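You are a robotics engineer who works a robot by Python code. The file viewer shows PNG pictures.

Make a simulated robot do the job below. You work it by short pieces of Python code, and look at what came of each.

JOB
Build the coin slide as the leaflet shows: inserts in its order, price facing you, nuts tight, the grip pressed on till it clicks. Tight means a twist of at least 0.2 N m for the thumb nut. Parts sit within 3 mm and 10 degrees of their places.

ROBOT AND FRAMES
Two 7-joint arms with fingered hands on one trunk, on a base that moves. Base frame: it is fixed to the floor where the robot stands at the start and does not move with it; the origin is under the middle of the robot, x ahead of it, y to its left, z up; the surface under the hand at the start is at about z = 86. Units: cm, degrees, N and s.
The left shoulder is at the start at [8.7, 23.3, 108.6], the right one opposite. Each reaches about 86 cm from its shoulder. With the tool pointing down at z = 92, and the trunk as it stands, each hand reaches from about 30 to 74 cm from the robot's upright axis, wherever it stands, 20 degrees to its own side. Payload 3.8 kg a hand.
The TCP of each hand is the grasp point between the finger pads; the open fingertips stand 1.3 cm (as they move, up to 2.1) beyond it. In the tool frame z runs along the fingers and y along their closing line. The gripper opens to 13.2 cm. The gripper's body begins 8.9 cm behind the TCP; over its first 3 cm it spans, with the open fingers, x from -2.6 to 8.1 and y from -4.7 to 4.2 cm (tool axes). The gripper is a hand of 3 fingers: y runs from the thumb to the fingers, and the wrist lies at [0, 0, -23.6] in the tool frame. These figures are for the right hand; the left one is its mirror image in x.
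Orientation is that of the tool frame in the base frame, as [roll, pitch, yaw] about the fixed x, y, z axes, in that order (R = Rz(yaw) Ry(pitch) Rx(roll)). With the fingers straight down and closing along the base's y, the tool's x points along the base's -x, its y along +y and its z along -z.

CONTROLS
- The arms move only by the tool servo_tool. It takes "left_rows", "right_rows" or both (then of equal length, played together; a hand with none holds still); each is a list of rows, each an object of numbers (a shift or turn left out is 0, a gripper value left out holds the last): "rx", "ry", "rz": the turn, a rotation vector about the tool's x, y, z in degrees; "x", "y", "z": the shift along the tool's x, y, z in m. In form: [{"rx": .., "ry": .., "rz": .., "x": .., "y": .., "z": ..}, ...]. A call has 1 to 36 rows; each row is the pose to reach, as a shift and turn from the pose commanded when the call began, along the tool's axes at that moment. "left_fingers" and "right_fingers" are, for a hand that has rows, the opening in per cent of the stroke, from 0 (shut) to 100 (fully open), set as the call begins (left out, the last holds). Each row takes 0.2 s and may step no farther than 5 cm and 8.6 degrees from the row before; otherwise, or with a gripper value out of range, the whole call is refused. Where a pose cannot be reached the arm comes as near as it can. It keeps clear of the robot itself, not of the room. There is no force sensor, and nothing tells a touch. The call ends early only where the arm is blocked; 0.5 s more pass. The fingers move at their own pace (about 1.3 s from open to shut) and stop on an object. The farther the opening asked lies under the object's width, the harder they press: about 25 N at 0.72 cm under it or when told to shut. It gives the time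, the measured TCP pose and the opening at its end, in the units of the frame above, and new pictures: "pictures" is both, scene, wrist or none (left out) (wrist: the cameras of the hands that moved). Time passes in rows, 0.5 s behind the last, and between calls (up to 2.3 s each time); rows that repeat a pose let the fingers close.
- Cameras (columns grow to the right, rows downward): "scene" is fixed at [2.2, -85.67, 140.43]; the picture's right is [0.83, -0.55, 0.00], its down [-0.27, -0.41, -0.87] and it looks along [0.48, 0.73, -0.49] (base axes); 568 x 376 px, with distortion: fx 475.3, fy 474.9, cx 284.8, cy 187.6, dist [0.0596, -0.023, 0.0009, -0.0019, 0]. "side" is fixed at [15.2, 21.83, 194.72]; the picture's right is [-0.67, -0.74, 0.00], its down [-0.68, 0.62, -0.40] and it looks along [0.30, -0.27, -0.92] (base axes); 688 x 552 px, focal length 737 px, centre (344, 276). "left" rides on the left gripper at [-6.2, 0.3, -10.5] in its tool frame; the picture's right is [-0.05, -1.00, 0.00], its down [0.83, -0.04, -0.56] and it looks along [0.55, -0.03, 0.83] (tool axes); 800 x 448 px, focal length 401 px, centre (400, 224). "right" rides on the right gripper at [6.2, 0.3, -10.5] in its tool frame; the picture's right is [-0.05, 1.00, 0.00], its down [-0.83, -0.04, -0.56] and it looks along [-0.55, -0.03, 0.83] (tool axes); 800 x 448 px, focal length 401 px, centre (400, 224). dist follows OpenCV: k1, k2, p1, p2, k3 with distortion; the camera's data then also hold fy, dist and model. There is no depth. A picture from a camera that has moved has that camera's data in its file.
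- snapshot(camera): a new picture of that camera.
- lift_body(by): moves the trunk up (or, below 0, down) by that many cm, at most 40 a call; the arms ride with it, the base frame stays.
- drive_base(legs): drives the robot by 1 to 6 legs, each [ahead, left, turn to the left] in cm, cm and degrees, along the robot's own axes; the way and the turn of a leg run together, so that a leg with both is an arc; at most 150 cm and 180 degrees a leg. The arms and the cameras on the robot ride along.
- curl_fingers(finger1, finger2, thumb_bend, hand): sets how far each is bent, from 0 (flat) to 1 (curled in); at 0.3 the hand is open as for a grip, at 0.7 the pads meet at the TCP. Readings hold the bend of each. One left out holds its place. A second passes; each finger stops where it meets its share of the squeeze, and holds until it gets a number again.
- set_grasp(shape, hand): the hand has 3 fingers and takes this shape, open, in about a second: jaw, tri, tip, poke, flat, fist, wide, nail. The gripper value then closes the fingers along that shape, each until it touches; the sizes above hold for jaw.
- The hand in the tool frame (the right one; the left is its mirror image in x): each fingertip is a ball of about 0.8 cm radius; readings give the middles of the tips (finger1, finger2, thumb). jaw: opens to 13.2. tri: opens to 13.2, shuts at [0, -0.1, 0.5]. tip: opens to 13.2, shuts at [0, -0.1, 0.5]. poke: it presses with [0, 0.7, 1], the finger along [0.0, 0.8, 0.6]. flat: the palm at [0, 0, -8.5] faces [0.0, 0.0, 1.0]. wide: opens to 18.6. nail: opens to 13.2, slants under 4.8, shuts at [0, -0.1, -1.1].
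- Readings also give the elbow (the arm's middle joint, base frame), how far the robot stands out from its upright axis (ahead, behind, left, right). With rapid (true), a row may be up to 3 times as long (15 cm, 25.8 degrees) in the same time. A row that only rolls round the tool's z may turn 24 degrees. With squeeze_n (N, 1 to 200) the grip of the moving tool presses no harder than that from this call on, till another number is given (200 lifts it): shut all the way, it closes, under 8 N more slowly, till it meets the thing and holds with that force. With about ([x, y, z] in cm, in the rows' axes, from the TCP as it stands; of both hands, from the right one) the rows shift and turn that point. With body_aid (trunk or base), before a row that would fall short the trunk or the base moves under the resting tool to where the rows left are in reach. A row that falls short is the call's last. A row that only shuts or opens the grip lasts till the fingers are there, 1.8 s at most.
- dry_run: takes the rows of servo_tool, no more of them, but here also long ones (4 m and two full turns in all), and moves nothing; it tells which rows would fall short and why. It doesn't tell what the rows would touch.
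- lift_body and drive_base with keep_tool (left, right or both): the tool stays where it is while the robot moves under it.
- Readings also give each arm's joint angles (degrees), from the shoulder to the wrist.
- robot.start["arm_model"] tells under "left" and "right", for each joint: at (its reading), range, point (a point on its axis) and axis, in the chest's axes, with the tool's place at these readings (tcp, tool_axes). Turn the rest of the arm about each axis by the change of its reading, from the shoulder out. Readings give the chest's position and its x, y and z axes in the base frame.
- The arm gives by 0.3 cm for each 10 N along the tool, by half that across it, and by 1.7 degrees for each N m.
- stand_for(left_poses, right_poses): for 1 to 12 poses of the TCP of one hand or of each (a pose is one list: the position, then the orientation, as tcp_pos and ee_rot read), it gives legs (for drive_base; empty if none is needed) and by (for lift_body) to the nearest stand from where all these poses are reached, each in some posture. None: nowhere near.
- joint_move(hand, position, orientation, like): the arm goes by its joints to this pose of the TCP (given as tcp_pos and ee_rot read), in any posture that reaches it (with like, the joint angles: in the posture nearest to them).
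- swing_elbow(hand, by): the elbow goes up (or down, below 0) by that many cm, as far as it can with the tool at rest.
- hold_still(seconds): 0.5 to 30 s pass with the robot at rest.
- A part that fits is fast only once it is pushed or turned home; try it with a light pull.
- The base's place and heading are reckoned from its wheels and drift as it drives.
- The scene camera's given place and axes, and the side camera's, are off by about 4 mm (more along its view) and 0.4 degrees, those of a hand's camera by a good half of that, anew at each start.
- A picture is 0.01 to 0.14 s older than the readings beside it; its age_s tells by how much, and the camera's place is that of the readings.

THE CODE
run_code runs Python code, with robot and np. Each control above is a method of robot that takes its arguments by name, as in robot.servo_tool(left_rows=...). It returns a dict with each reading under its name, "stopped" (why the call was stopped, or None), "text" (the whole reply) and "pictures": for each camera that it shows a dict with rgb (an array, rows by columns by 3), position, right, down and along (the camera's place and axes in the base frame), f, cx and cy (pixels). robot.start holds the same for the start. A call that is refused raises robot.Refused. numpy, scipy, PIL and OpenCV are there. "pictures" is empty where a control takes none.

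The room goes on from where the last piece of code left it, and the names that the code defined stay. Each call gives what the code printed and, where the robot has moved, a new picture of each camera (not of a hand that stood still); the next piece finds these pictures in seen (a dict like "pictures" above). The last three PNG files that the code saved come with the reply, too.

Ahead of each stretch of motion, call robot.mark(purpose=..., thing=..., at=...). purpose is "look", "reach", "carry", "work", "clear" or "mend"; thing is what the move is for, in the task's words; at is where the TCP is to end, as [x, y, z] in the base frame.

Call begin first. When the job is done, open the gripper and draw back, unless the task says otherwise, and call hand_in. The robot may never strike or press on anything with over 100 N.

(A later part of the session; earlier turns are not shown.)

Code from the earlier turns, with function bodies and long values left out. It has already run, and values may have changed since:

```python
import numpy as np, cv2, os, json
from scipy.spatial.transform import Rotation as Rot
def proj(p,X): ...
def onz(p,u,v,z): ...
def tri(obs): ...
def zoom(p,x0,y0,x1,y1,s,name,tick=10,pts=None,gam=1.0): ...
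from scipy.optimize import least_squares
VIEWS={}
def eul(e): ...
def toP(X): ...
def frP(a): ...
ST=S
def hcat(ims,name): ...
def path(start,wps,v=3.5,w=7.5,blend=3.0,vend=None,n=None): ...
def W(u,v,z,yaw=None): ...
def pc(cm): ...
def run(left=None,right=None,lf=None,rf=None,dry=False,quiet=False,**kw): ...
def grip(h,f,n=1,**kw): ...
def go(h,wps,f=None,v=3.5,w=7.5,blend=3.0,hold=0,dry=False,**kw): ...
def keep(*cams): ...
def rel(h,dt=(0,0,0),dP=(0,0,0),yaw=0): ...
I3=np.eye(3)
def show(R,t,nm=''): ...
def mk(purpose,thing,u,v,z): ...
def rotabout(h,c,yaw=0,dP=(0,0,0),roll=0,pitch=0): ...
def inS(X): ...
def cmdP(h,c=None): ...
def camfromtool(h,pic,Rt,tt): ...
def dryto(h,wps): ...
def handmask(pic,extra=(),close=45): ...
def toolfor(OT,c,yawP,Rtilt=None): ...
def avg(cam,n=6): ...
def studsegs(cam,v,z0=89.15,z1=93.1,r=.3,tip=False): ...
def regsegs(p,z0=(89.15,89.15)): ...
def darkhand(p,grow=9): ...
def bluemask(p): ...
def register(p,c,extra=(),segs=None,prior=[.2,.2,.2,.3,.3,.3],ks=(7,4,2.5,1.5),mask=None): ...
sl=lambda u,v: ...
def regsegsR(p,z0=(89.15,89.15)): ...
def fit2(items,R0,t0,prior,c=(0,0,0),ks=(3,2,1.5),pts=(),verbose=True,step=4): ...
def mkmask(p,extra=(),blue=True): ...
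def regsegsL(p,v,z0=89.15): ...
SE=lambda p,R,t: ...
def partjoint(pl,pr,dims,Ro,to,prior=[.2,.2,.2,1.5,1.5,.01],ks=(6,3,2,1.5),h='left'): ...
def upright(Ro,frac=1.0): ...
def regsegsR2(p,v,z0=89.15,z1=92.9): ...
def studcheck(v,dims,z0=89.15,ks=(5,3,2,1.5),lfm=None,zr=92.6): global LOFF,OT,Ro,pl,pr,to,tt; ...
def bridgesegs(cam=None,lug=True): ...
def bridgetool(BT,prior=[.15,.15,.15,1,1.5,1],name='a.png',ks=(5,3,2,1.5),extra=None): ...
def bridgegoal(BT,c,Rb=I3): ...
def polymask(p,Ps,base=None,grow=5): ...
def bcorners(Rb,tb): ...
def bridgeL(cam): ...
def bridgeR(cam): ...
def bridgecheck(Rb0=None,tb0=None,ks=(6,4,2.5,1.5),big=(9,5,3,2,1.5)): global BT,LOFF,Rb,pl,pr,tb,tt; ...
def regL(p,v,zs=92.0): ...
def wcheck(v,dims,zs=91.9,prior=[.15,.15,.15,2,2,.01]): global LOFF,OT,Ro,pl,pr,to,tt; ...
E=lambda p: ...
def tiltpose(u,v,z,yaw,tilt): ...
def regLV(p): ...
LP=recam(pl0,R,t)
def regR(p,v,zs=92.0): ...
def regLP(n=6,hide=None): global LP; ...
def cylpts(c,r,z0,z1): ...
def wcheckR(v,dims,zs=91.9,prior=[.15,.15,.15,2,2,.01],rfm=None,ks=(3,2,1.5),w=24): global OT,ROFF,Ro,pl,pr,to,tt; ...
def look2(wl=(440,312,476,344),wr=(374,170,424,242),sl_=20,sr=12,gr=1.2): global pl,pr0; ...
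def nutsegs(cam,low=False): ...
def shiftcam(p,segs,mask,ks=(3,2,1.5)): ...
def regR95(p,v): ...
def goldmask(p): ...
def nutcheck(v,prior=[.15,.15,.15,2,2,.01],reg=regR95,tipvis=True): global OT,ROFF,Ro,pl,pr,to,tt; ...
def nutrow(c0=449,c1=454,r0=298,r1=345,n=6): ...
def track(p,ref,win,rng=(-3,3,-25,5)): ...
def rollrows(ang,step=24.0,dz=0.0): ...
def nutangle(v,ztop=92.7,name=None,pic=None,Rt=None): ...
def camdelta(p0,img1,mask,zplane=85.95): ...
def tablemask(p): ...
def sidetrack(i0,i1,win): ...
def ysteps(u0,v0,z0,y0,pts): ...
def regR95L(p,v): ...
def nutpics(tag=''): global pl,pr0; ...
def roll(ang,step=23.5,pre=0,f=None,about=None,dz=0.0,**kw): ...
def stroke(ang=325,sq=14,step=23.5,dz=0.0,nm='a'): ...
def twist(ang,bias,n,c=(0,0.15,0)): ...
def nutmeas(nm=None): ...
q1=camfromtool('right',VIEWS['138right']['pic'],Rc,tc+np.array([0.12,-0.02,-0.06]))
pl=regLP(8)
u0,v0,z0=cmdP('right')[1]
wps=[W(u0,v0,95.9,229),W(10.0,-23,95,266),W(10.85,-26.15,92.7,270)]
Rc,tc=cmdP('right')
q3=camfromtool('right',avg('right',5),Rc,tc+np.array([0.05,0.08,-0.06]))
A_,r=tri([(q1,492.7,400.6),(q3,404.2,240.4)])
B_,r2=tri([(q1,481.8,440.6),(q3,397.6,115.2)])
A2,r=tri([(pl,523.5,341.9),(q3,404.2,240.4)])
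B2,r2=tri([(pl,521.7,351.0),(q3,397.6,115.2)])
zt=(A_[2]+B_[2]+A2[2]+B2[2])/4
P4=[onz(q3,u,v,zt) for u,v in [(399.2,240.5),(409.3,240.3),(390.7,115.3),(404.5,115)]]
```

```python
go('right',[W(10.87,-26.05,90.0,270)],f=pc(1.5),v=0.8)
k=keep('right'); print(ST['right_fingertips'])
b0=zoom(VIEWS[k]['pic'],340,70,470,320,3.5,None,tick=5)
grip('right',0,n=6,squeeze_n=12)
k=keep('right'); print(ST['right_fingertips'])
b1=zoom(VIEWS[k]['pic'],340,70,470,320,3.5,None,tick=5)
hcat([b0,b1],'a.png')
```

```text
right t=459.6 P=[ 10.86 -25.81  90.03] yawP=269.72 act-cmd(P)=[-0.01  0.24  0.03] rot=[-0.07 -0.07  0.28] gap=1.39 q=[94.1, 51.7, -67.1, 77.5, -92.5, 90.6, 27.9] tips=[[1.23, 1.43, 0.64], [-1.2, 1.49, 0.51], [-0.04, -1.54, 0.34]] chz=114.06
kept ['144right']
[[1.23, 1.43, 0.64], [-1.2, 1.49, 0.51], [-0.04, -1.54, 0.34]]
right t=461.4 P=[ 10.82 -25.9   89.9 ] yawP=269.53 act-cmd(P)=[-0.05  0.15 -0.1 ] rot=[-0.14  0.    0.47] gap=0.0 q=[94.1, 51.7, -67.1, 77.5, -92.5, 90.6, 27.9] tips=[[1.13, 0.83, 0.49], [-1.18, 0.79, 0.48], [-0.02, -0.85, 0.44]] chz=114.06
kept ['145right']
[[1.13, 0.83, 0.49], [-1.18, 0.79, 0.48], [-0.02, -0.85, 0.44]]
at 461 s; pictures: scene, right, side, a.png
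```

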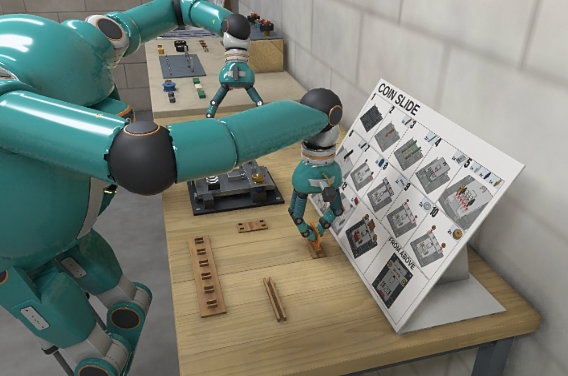

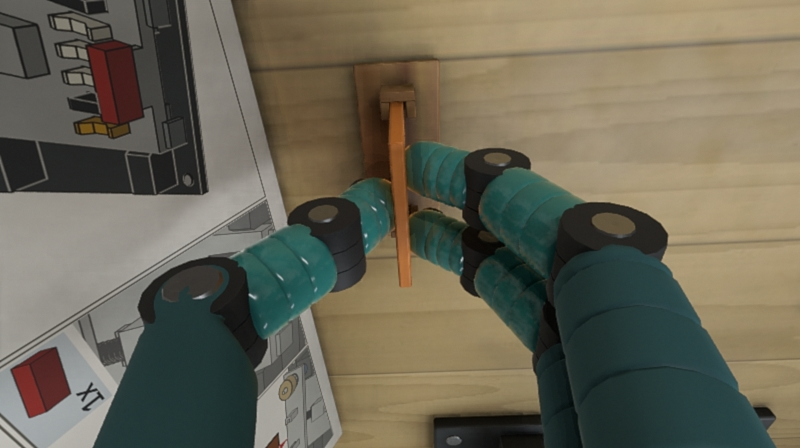

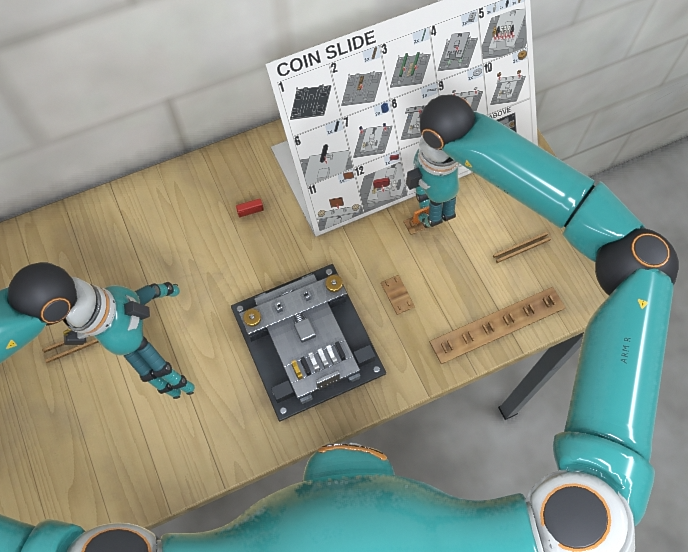

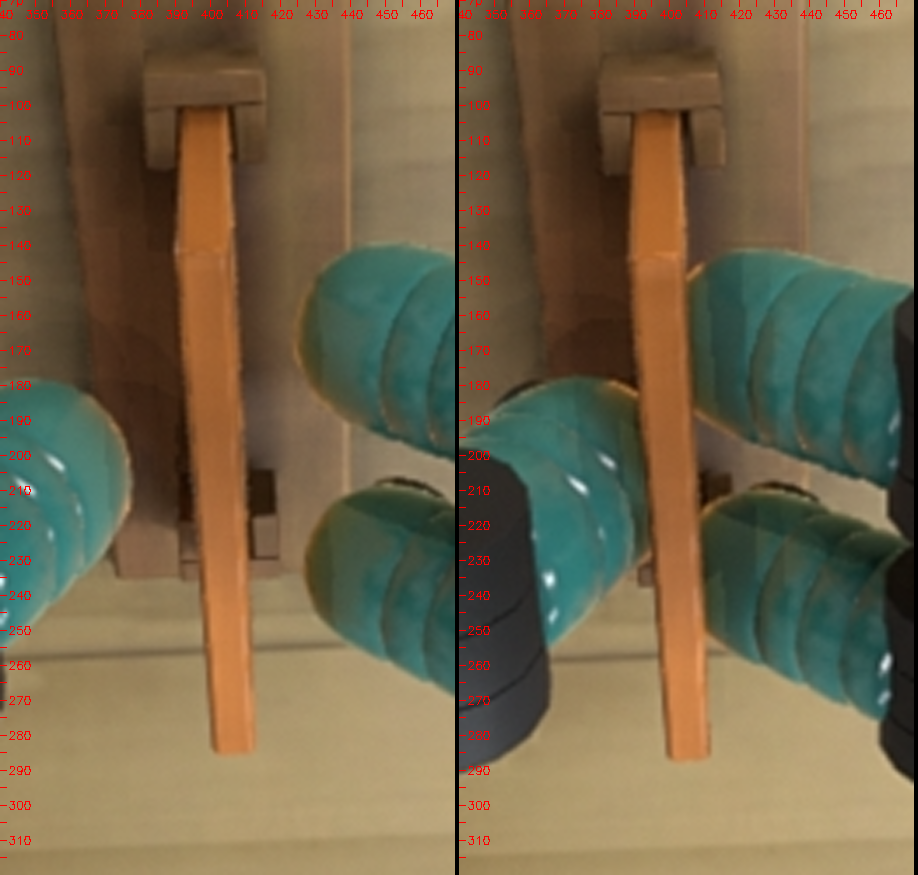

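```python
mk('carry','price plate',4.5,0,94.7)
go('right',[rel('right',dP=(0,0,3.0))],v=0.8)
k=keep('right'); print(ST['right_fingertips'])
b2=zoom(VIEWS[k]['pic'],340,40,470,320,3.2,None,tick=5)
pl=dict(LP); pl['rgb']=avg('left',8)['rgb']
hcat([b2,zoom(pl,490,295,555,395,9,None,tick=5)],'a.png')
```

```text
right t=462.9 P=[ 10.88 -25.93  92.98] yawP=269.66 act-cmd(P)=[ 0.01  0.12 -0.02] rot=[-0.12 -0.08  0.34] gap=0.0 q=[96.5, 52.6, -66.1, 77.6, -90.9, 93.4, 27.9] tips=[[1.13, 0.83, 0.49], [-1.18, 0.79, 0.48], [-0.02, -0.85, 0.44]] chz=114.06
kept ['146right']
[[1.13, 0.83, 0.49], [-1.18, 0.79, 0.48], [-0.02, -0.85, 0.44]]
at 463 s; pictures: scene, right, side, a.png
```

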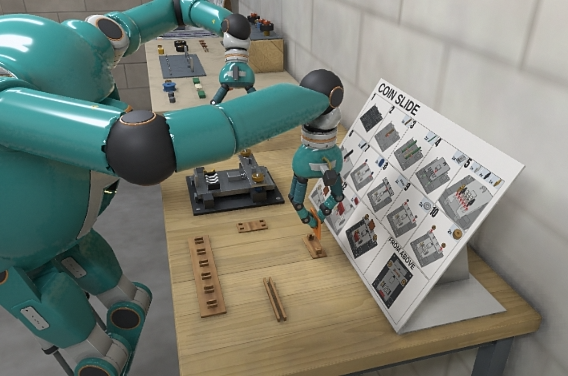

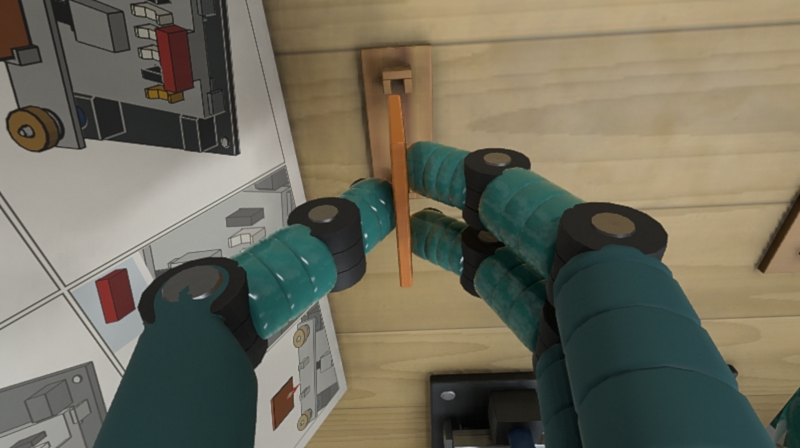

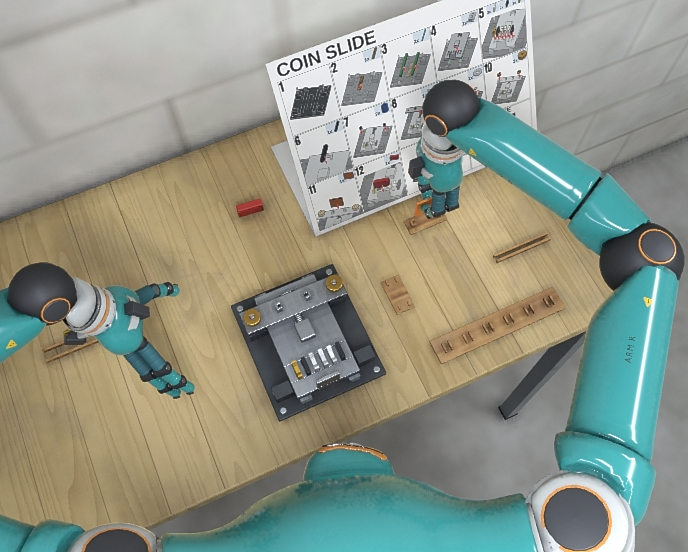

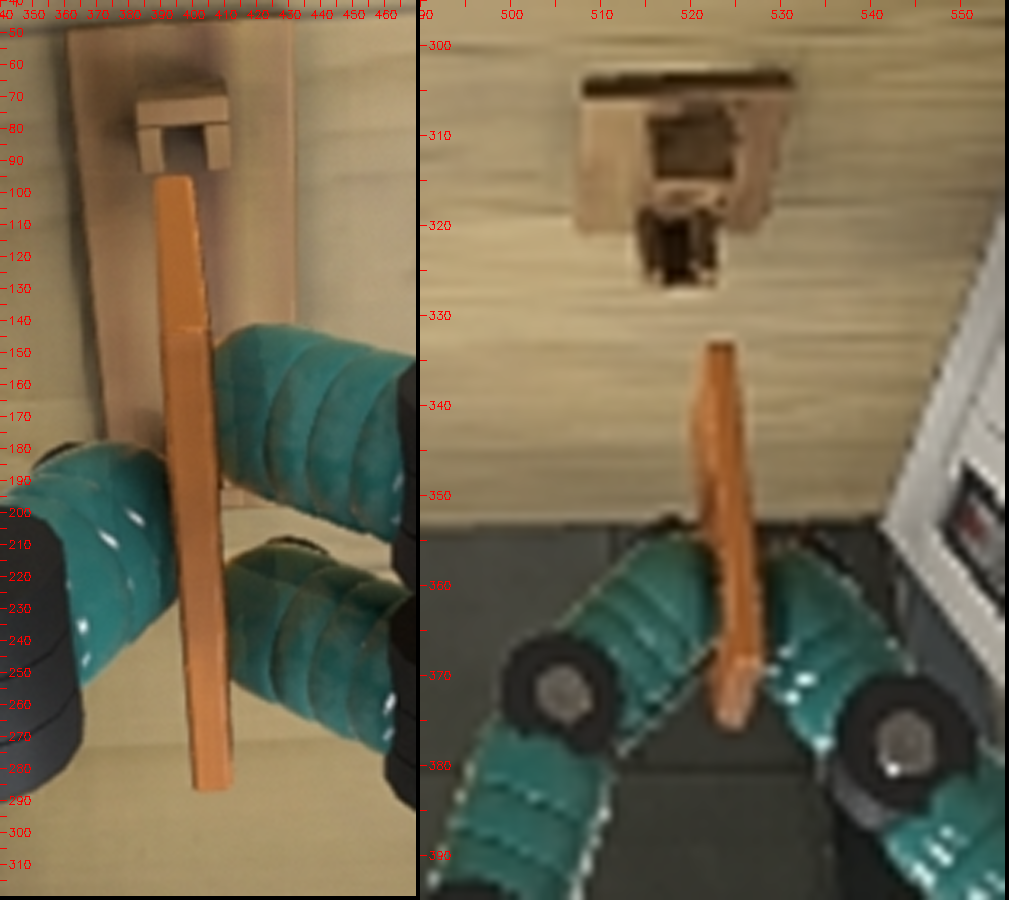

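```python
PW,PT,PH=4.75,0.39,4.2
def platefit(obsR,obsL,pr_,pl_,R0,t0,prior=[.3,.3,.3,4,4,4],freeH=False):
    def res(x):
        R=Rot.from_rotvec(np.radians(x[3:6])).as_matrix()@R0; t=t0+x[:3]; H=PH+x[6]; r=[]
        for p,obs,sg in((pr_,obsR,.5),(pl_,obsL,.5)):
            for (a,b,c),u,v in obs: r.append((proj(p,R@np.array([a*PT/2,b*PW/2,c*H])+t)[0]-[u,v])/sg)
        return np.concatenate(r+[x[:6]/prior,[x[6]/(.2 if freeH else .001)]])
    s=least_squares(res,np.zeros(7)); x=s.x; print('res',np.round(s.fun[:-7]*.5,1),'H',PH+x[6])
    return Rot.from_rotvec(np.radians(x[3:6])).as_matrix()@R0,t0+x[:3]
Rc,tc=cmdP('right'); Rt=eul([0,0,-0.3])@Rc; tt=tc+np.array([0.03,0.12,-0.04]); q4=camfromtool('right',VIEWS['146right']['pic'],Rt,tt)
obsR=[((1,1,1),400.3,286.3),((-1,1,1),412.2,286.3),((1,-1,1),390.2,142.5),((-1,-1,1),405.5,142.3),((1,-1,0),388.3,95),((-1,-1,0),400.2,94.8)]
obsL=[((0,1,0),523.6,333),((0,1,1),526.5,367.8),((0,-1,1),524.6,376)]
Ro,to=platefit(obsR,obsL,q4,pl,I3,np.array([10.9,-25.95,89.4]),freeH=True); show(Ro,to)
PT_=(Rt.T@Ro,Rt.T@(to-tt)); show(*PT_,'in tool')
Ro,to=platefit(obsR,[],q4,pl,I3,np.array([10.9,-25.95,89.4])); show(Ro,to,'right only')
```

```text
res [-0.1  0.1  0.4 -0.6 -0.2  0.6  0.2 -0.2  0.2  0.2  0.  -0.3  0.7 -0.1  0.9  1.1  0.6 -0.8] H 4.143209245824947
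 t [ 10.99 -26.01  89.48] rpy [ 0.26 -1.9  -0.2 ]
in tool t [ 0.08 -0.09  3.48] rpy [-179.74    1.9   -90.1 ]
res [-0.3  0.4  0.2 -0.4 -0.2  0.4  0.2 -0.4  0.2  0.3 -0.1 -0.2] H 4.200000840947799
right only t [ 11.   -25.99  89.42] rpy [ 0.53 -1.95 -0.29]
at 463 s; pictures: none, as the robot has not moved
```

```python
OT=(PT_[0],np.array([0.07,-0.09,3.51]))
tgt=toolfor(OT,(4.46-0.1,0.03-0.12,92.8+0.04),270); print(toP(tgt[0]))
wps=[(frP([10.0,-22,98.0]),None),(frP([4.6,-2.5,98.3]),tgt[1]),(tgt[0]+np.array([0,0,1.3]),tgt[1]),tgt]
dryto('right',[w for w in wps if w[1] is not None])
go('right',wps,v=3.2,blend=2.0,hold=1)
k=keep('right','left')
look2(wl=(425,255,475,360),wr=(345,60,465,300),sl_=8,sr=3.6,gr=.85)
```

```text
[ 4.39 -0.   96.35]
every row is in reach
right t=465.7 P=[ 4.35  0.11 96.43] yawP=269.94 act-cmd(P)=[-0.04  0.12  0.08] rot=[-0.07 -0.15  0.06] gap=0.0 q=[106.6, 30.0, -66.7, 91.6, -86.5, 97.7, 66.4] tips=[[1.1, 0.75, 0.45], [-1.18, 0.79, 0.48], [-0.02, -0.85, 0.44]] chz=114.06
kept ['147right', '147left']
at 466 s; pictures: scene, right, side, a.png
```

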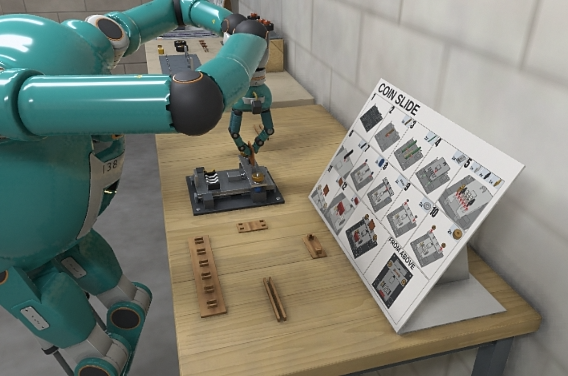

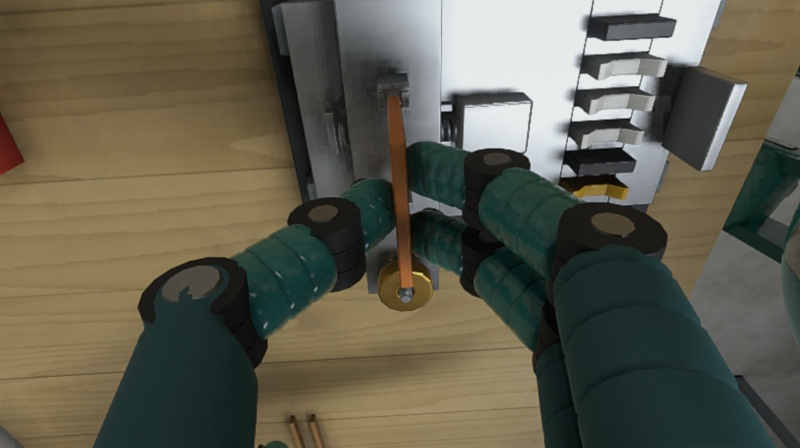

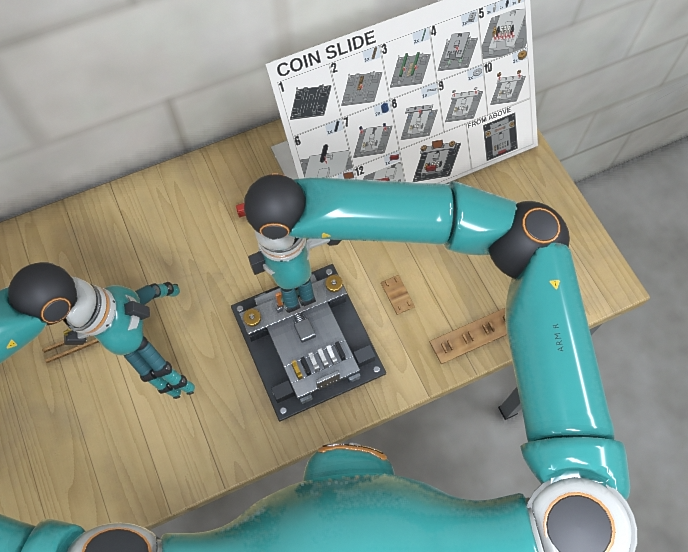

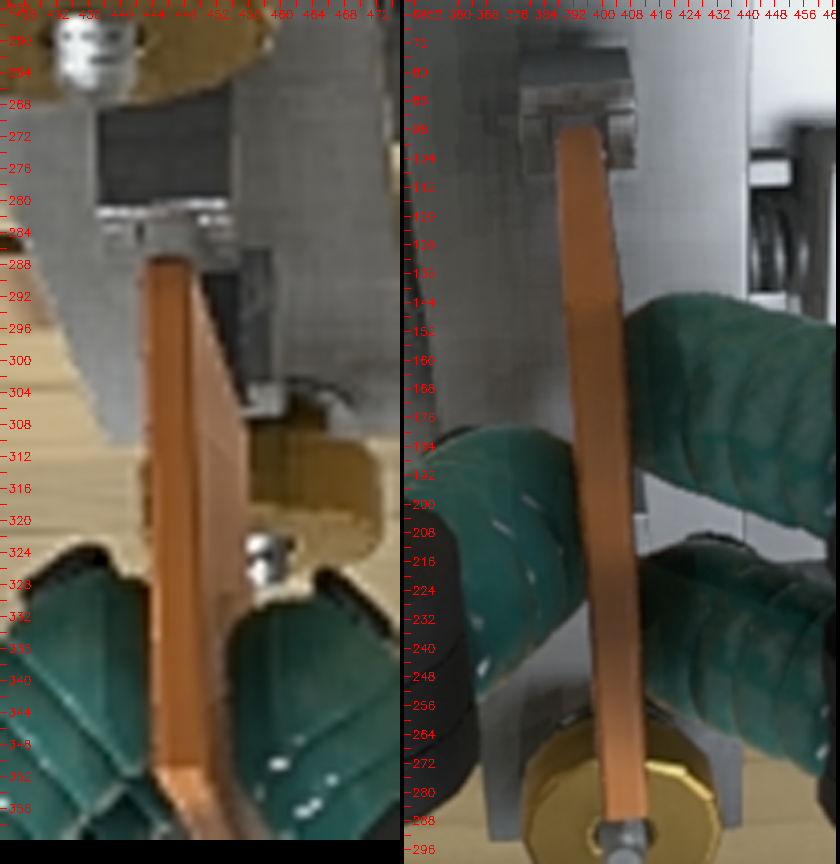

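```python
pl=dict(LP); pl['rgb']=avg('left',14)['rgb']; Rc,tc=cmdP('right'); pr0=camfromtool('right',avg('right',10),Rc,tc+np.array([0.03,0.12,0.0]))
hcat([zoom(pl,432,274,464,312,20,None,tick=2,gam=.8),zoom(pr0,372,70,416,114,17,None,tick=2,gam=.8)],'a.png')
for nm,p,pts in [('L',pl,[(4.5,2.75,92.39),(4.5,2.48,92.39),(4.5,-2.48,92.39),(4.5,2.375,92.8),(4.5,-2.375,92.8)]),('R',pr0,[(4.5,-2.75,92.39),(4.5,-2.48,92.39),(4.5,-1.95,92.39),(4.5,-2.375,92.8)])]: print(nm,proj(p,pts))
```

```text
L [[445.01 279.57]
 [445.51 281.07]
 [453.29 304.53]
 [445.88 287.62]
 [453.35 309.42]]
R [[390.41  79.24]
 [390.92  87.4 ]
 [391.9  102.91]
 [391.29  93.9 ]]
at 466 s; pictures: a.png
```

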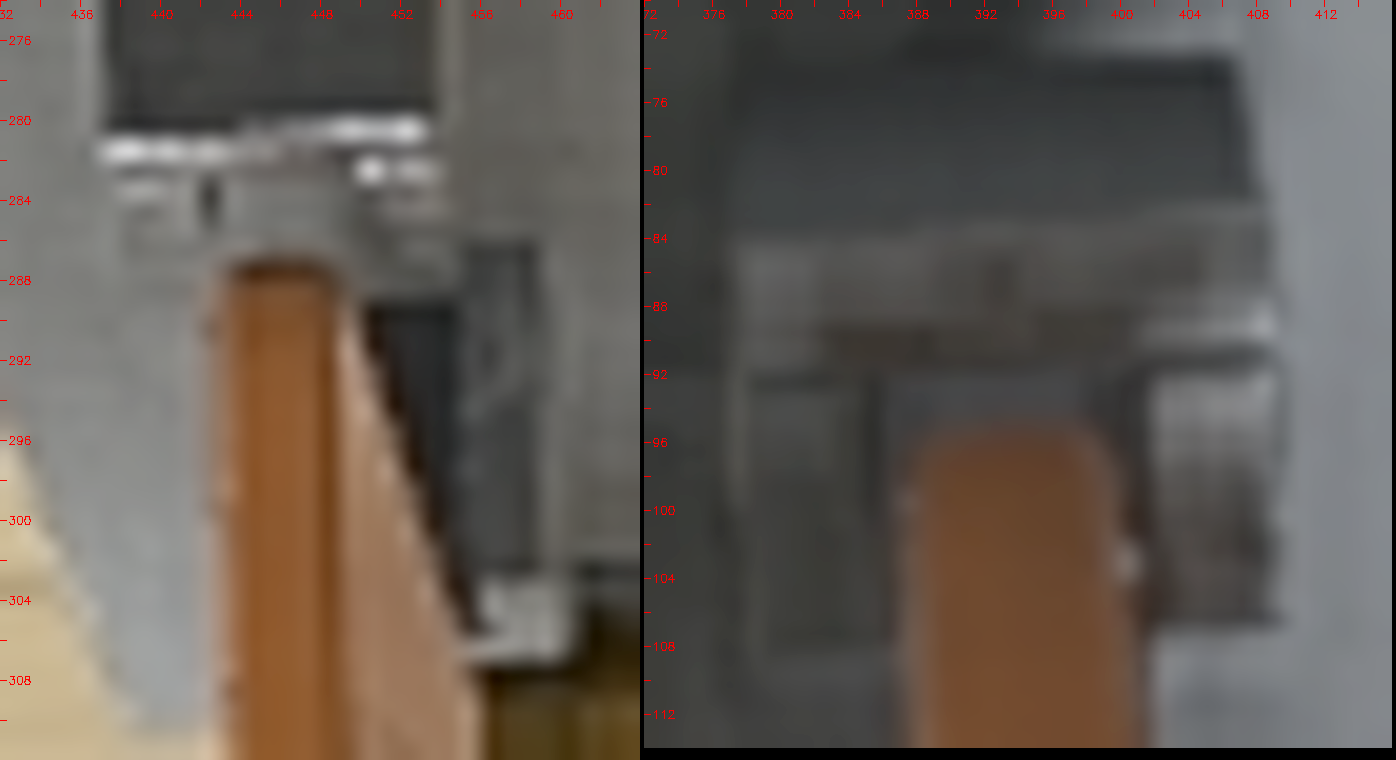

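```python
ref=dict(pl)
a=rel('right',dP=(0.01,0.07,-0.1)); b=rel('right',dP=(0.01,0.07,-0.62))
run(right=[a]+path(a,[b],0.2))
print(ST['right_fingertips'])
pl=dict(LP); pl['rgb']=avg('left',10)['rgb']; pr0=avg('right',8)
hcat([zoom(pl,432,268,464,308,20,None,tick=2,gam=.8),zoom(pr0,372,70,416,120,16,None,tick=2,gam=.8)],'a.png')
```

```text
right t=467.2 P=[ 4.36  0.11 95.93] yawP=269.90 act-cmd(P)=[-0.03  0.04  0.2 ] rot=[-0.06 -0.27  0.09] gap=0.0 q=[106.2, 29.9, -67.0, 91.6, -86.9, 97.2, 66.3] tips=[[1.16, 0.84, 0.47], [-1.2, 0.82, 0.38], [-0.02, -0.85, 0.44]] chz=114.07
[[1.16, 0.84, 0.47], [-1.2, 0.82, 0.38], [-0.02, -0.85, 0.44]]
at 467 s; pictures: scene, right, side, a.png
```

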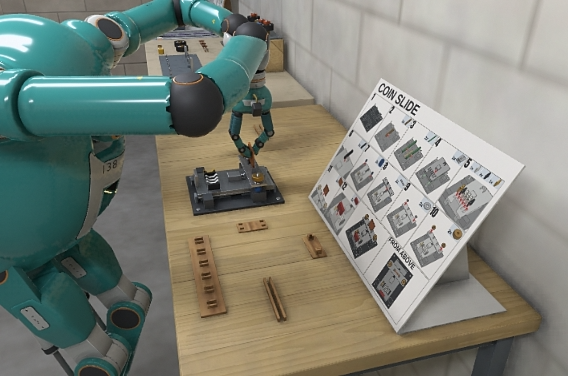

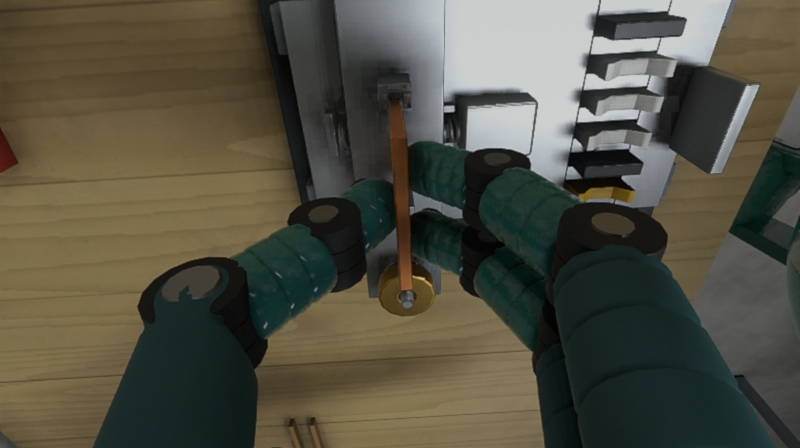

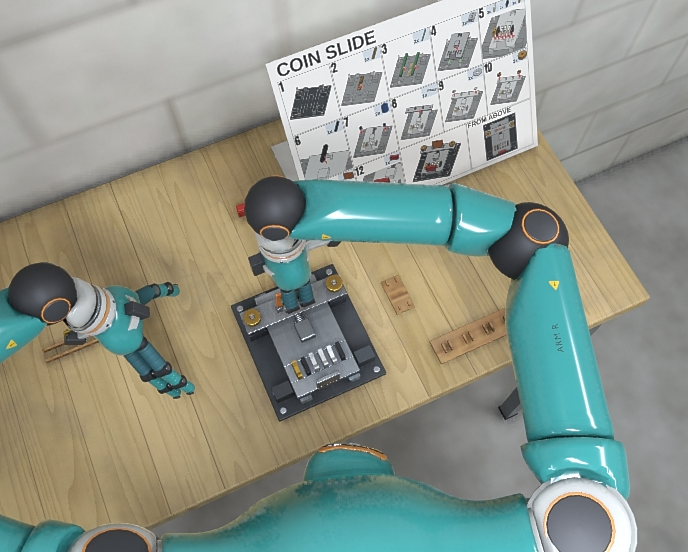

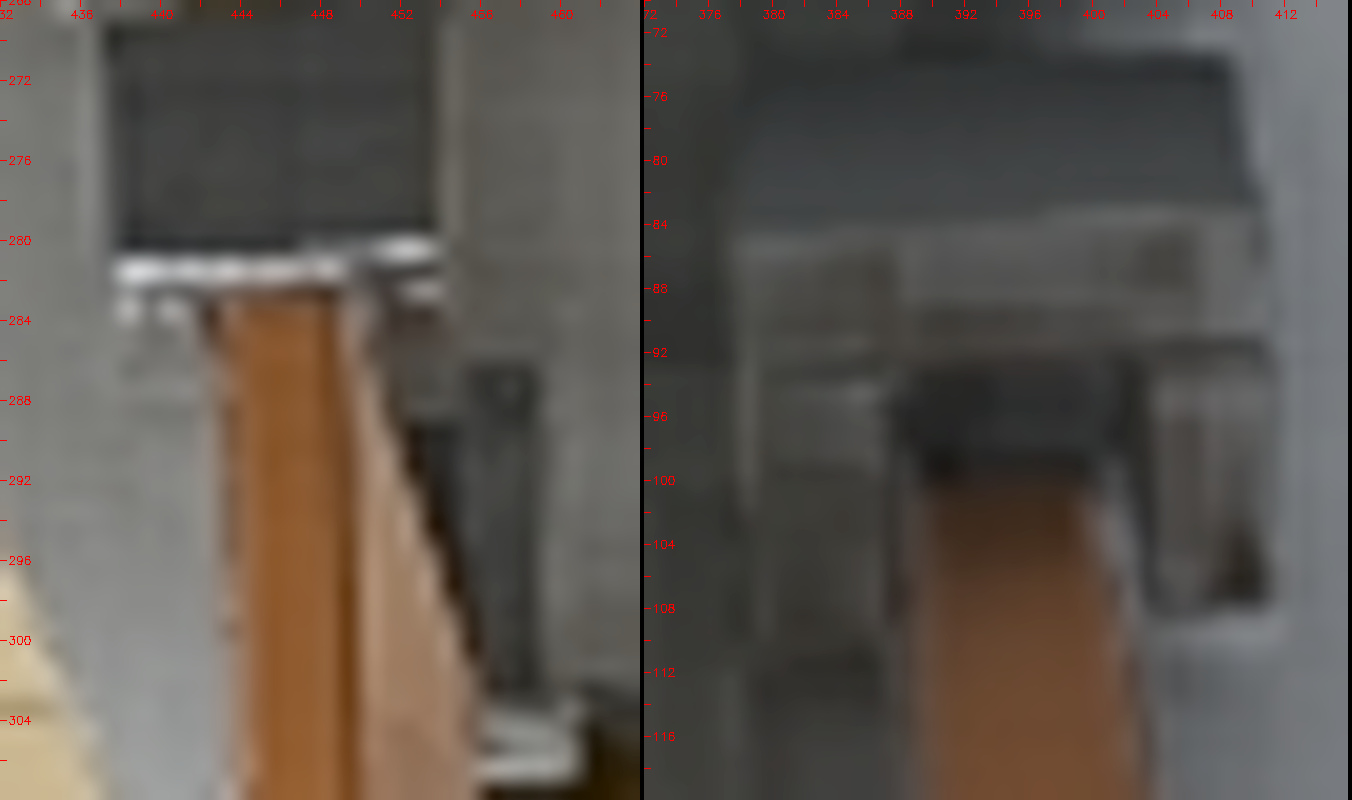

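```python
old=VIEWS['147right']['pic']; new=avg('right',10)
hcat([zoom(old,370,60,430,180,6,None,tick=5,gam=.7),zoom(new,370,60,430,180,6,None,tick=5,gam=.7),zoom(old,375,240,435,320,6,None,tick=5,gam=.7),zoom(new,375,240,435,320,6,None,tick=5,gam=.7)],'a.png')
hcat([zoom(ref,430,270,472,372,9,None,tick=5,gam=.8),zoom(pl,430,270,472,372,9,None,tick=5,gam=.8)],'b.png')
```

```text
at 467 s; pictures: a.png, b.png
```

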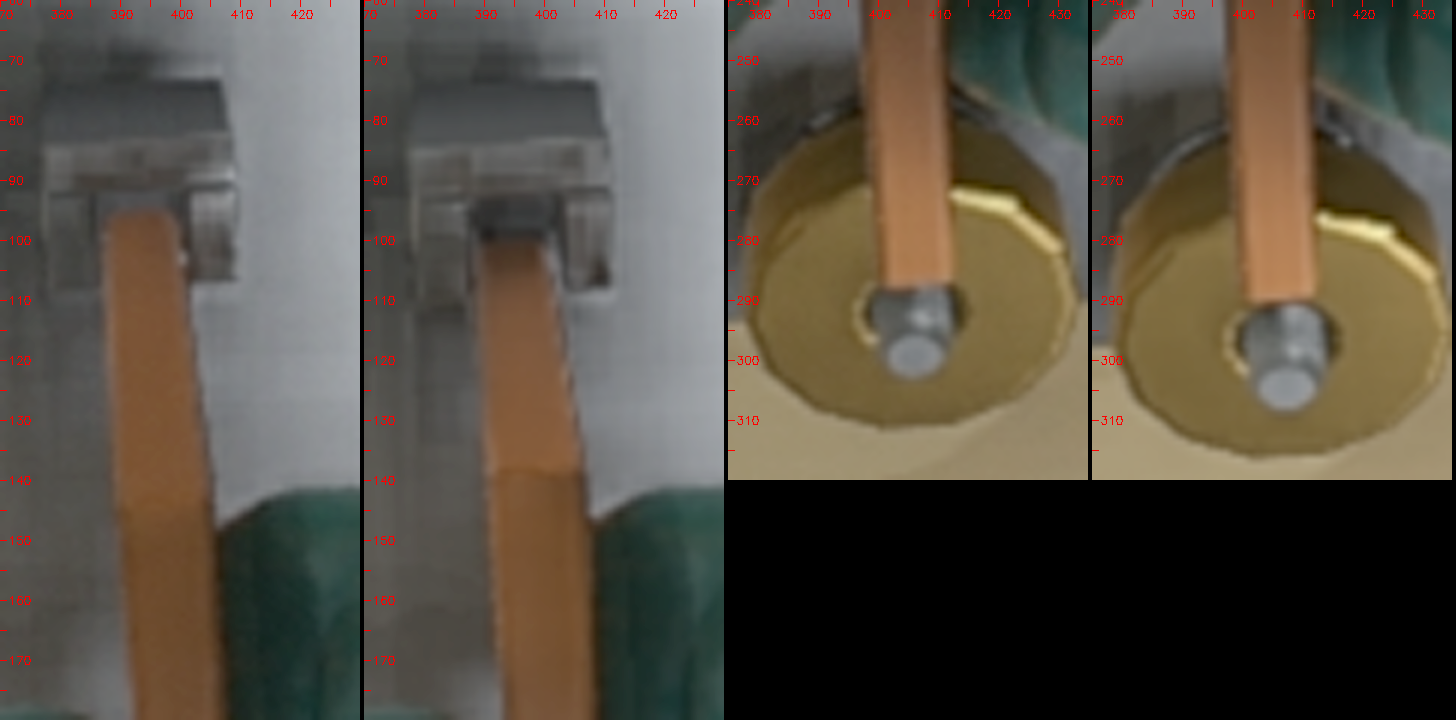

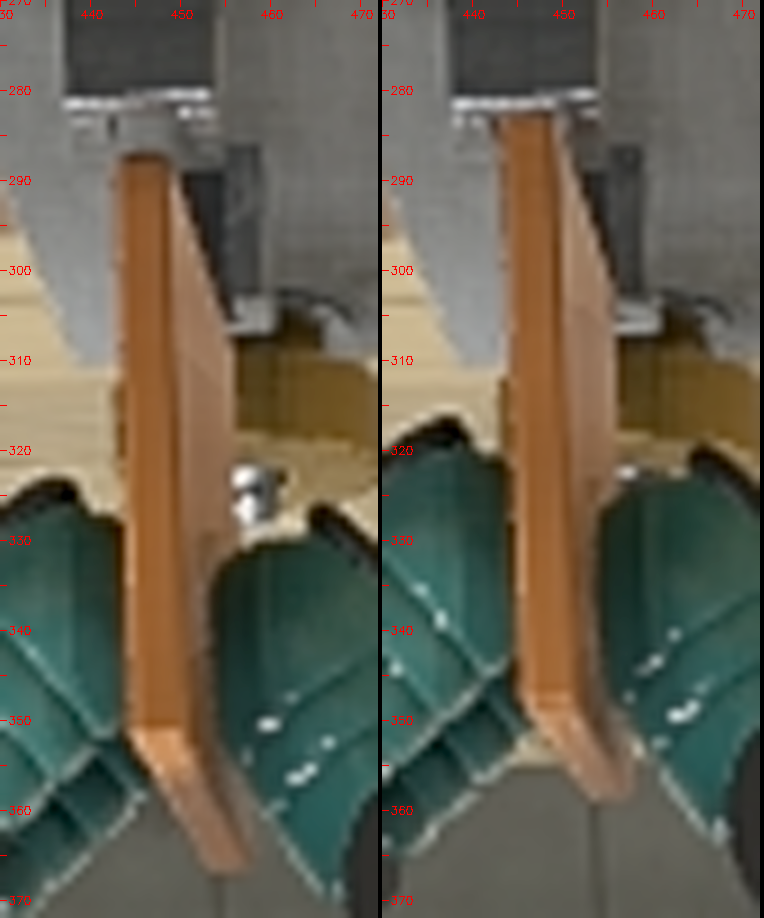

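```python
def regon(p,obs):
    q=dict(p); d=np.mean([np.array([u,v])-proj(p,X)[0] for X,u,v in obs],0); q['cx']=p['cx']+d[0]; q['cy']=p['cy']+d[1]; print('shift',d); return q
def rcam(pic,dz,wall):
    Rc,tc=cmdP('right'); p=camfromtool('right',pic,Rc,tc+np.array([0,0,dz])); X=onz(p,wall[0],wall[1],92.39); return camfromtool('right',pic,Rc,tc+np.array([0,0,dz])+np.array([4.5,-2.46,92.39])-X),np.array([4.5,-2.46,92.39])-X
q5,off=rcam(new,0.13,(394.8,92.2)); print(off)
l5=regon(pl,[((4.5,2.755,92.39),445.6,280.5)])
obsR=[((0,1,1),406.3,290.2),((0,-1,1),399.2,138.3),((0,-1,0),395.3,99.5)]
obsL=[((0,1,0),446.2,282.6),((0,1,1),448.7,346.8),((0,-1,1),456.3,358.8)]
PH=4.17
Ro,to=platefit(obsR,obsL,q5,l5,I3,np.array([4.5,0.2,92.2]),prior=[.5,.5,.5,6,6,6],freeH=True); show(Ro,to)
print('corners',Ro@np.array([0,PW/2,0])+to,Ro@np.array([0,-PW/2,0])+to)
```

```text
[0.14 0.04 0.  ]
shift [0.59 0.95]
res [-0.1 -2.5 -0.3  1.1  0.1  0.8  0.1 -0.4 -0.1  2.  -0.7  0.4] H 4.16115052365247
 t [ 4.51  0.25 92.31] rpy [ 3.42 -0.08 -0.43]
corners [ 4.53  2.62 92.45] [ 4.49 -2.13 92.17]
at 467 s; pictures: none, as the robot has not moved
```

```python
mk('mend','price plate',4.4,0,95.6)
a=rel('right',dP=(0,-0.08,0.2)); b=rel('right',dP=(0,-0.28,0.2))
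run(right=[a,b,b])
def plook():
    global pl,new
    pl=dict(LP); pl['rgb']=avg('left',10)['rgb']; new=avg('right',8)
    hcat([zoom(pl,430,270,472,372,9,None,tick=5,gam=.8),zoom(new,370,60,430,180,7,None,tick=5,gam=.7),zoom(new,375,240,435,320,6,None,tick=5,gam=.7)],'a.png')
plook()
```

```text
right t=467.9 P=[ 4.49 -0.01 95.82] yawP=269.86 act-cmd(P)=[ 0.09  0.2  -0.11] rot=[-0.04 -0.32  0.14] gap=0.0 q=[106.1, 30.3, -66.9, 91.8, -86.8, 97.3, 66.1] tips=[[1.16, 0.84, 0.47], [-1.21, 0.71, 0.52], [-0.02, -0.85, 0.44]] chz=114.06
at 468 s; pictures: scene, side, a.png
```

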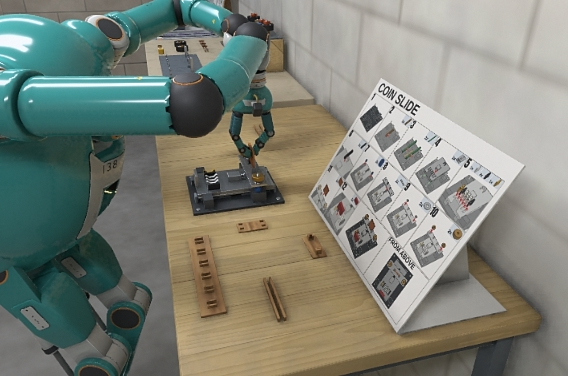

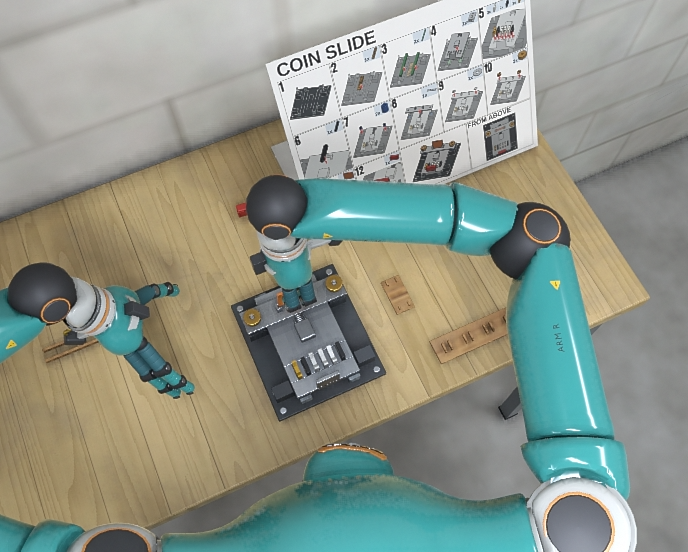

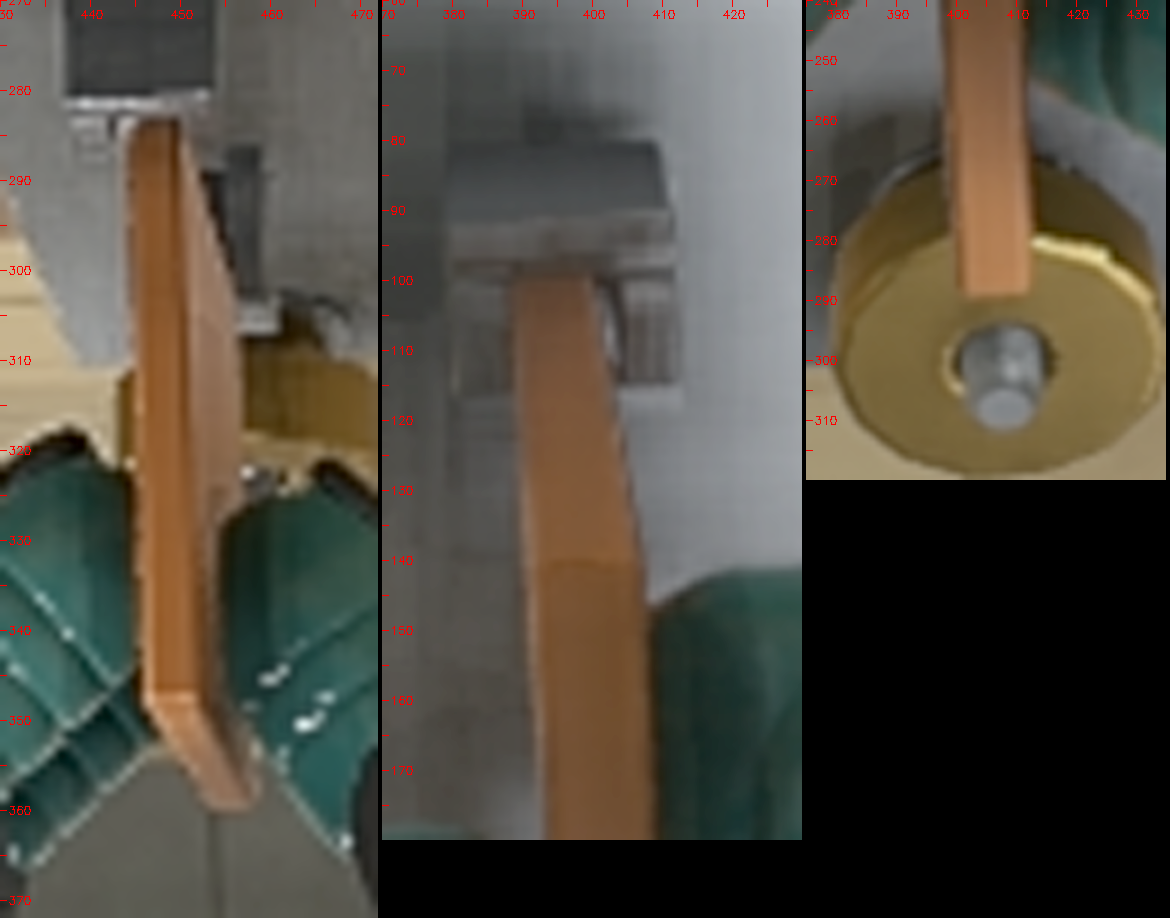

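```python
a=rel('right',dP=(-0.07,0,0))
b=rotabout('right',(0.1,-2.3,-3.7),roll=-1.4,dP=(-0.07,0,-0.05))
c=rotabout('right',(0.1,-2.3,-3.7),roll=-2.8,dP=(-0.07,0,-0.15))
d=rotabout('right',(0.1,-2.3,-3.7),roll=-2.8,dP=(-0.07,0,-0.33))
run(right=[a,b,c,d])
plook()
```

```text
right t=469.1 P=[ 4.31  0.1  95.48] yawP=269.86 act-cmd(P)=[-0.02  0.13 -0.01] rot=[ 0.03 -0.09  0.14] gap=0.0 q=[107.2, 28.6, -68.5, 91.1, -87.8, 98.6, 67.2] tips=[[1.16, 0.84, 0.47], [-1.21, 0.71, 0.52], [-0.02, -0.85, 0.44]] chz=114.06
at 469 s; pictures: scene, right, side, a.png
```

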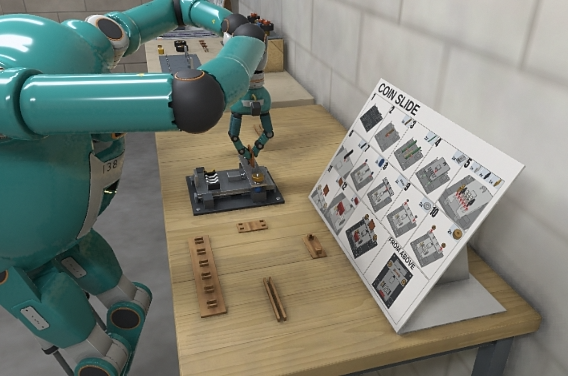

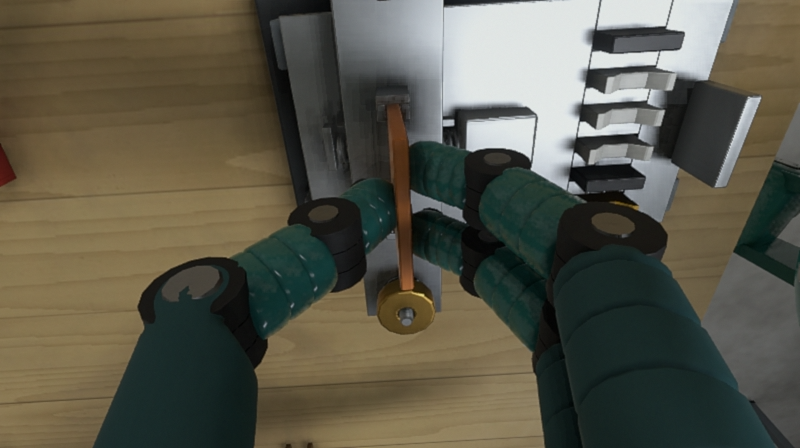

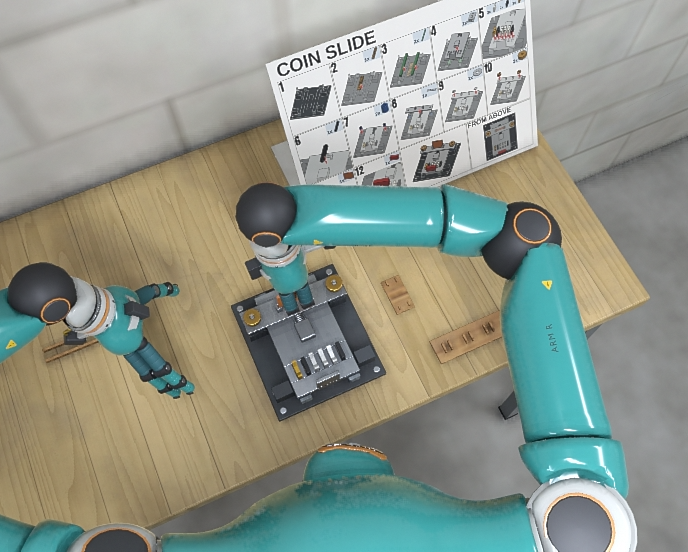

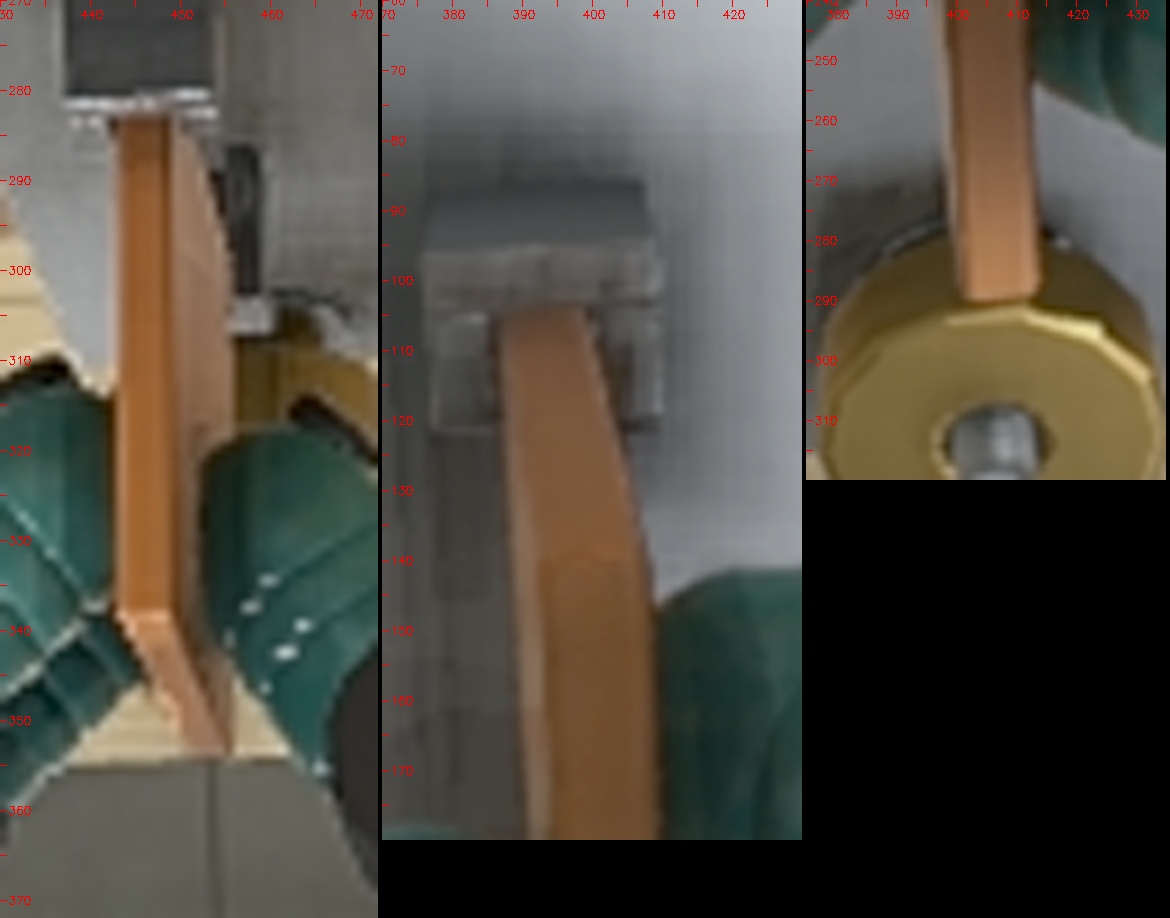

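```python
mk('carry','price plate',4.4,0,94.65)
go('right',[rel('right',dP=(0.07,0,-0.85))],v=0.25)
plook()
print(proj(l5,[(4.5,2.375,91.12+4.17),(4.5,-2.375,91.12+4.17)]))
```

```text
right t=470.5 P=[ 4.47  0.04 94.65] yawP=269.86 act-cmd(P)=[0.07 0.07 0.02] rot=[0.1  0.16 0.14] gap=0.0 q=[106.6, 28.3, -69.1, 90.9, -88.5, 98.0, 67.1] tips=[[1.16, 0.84, 0.47], [-1.21, 0.71, 0.52], [-0.02, -0.85, 0.44]] chz=114.06
[[447.61 326.9 ]
 [455.24 344.24]]
at 471 s; pictures: scene, right, side, a.png
```

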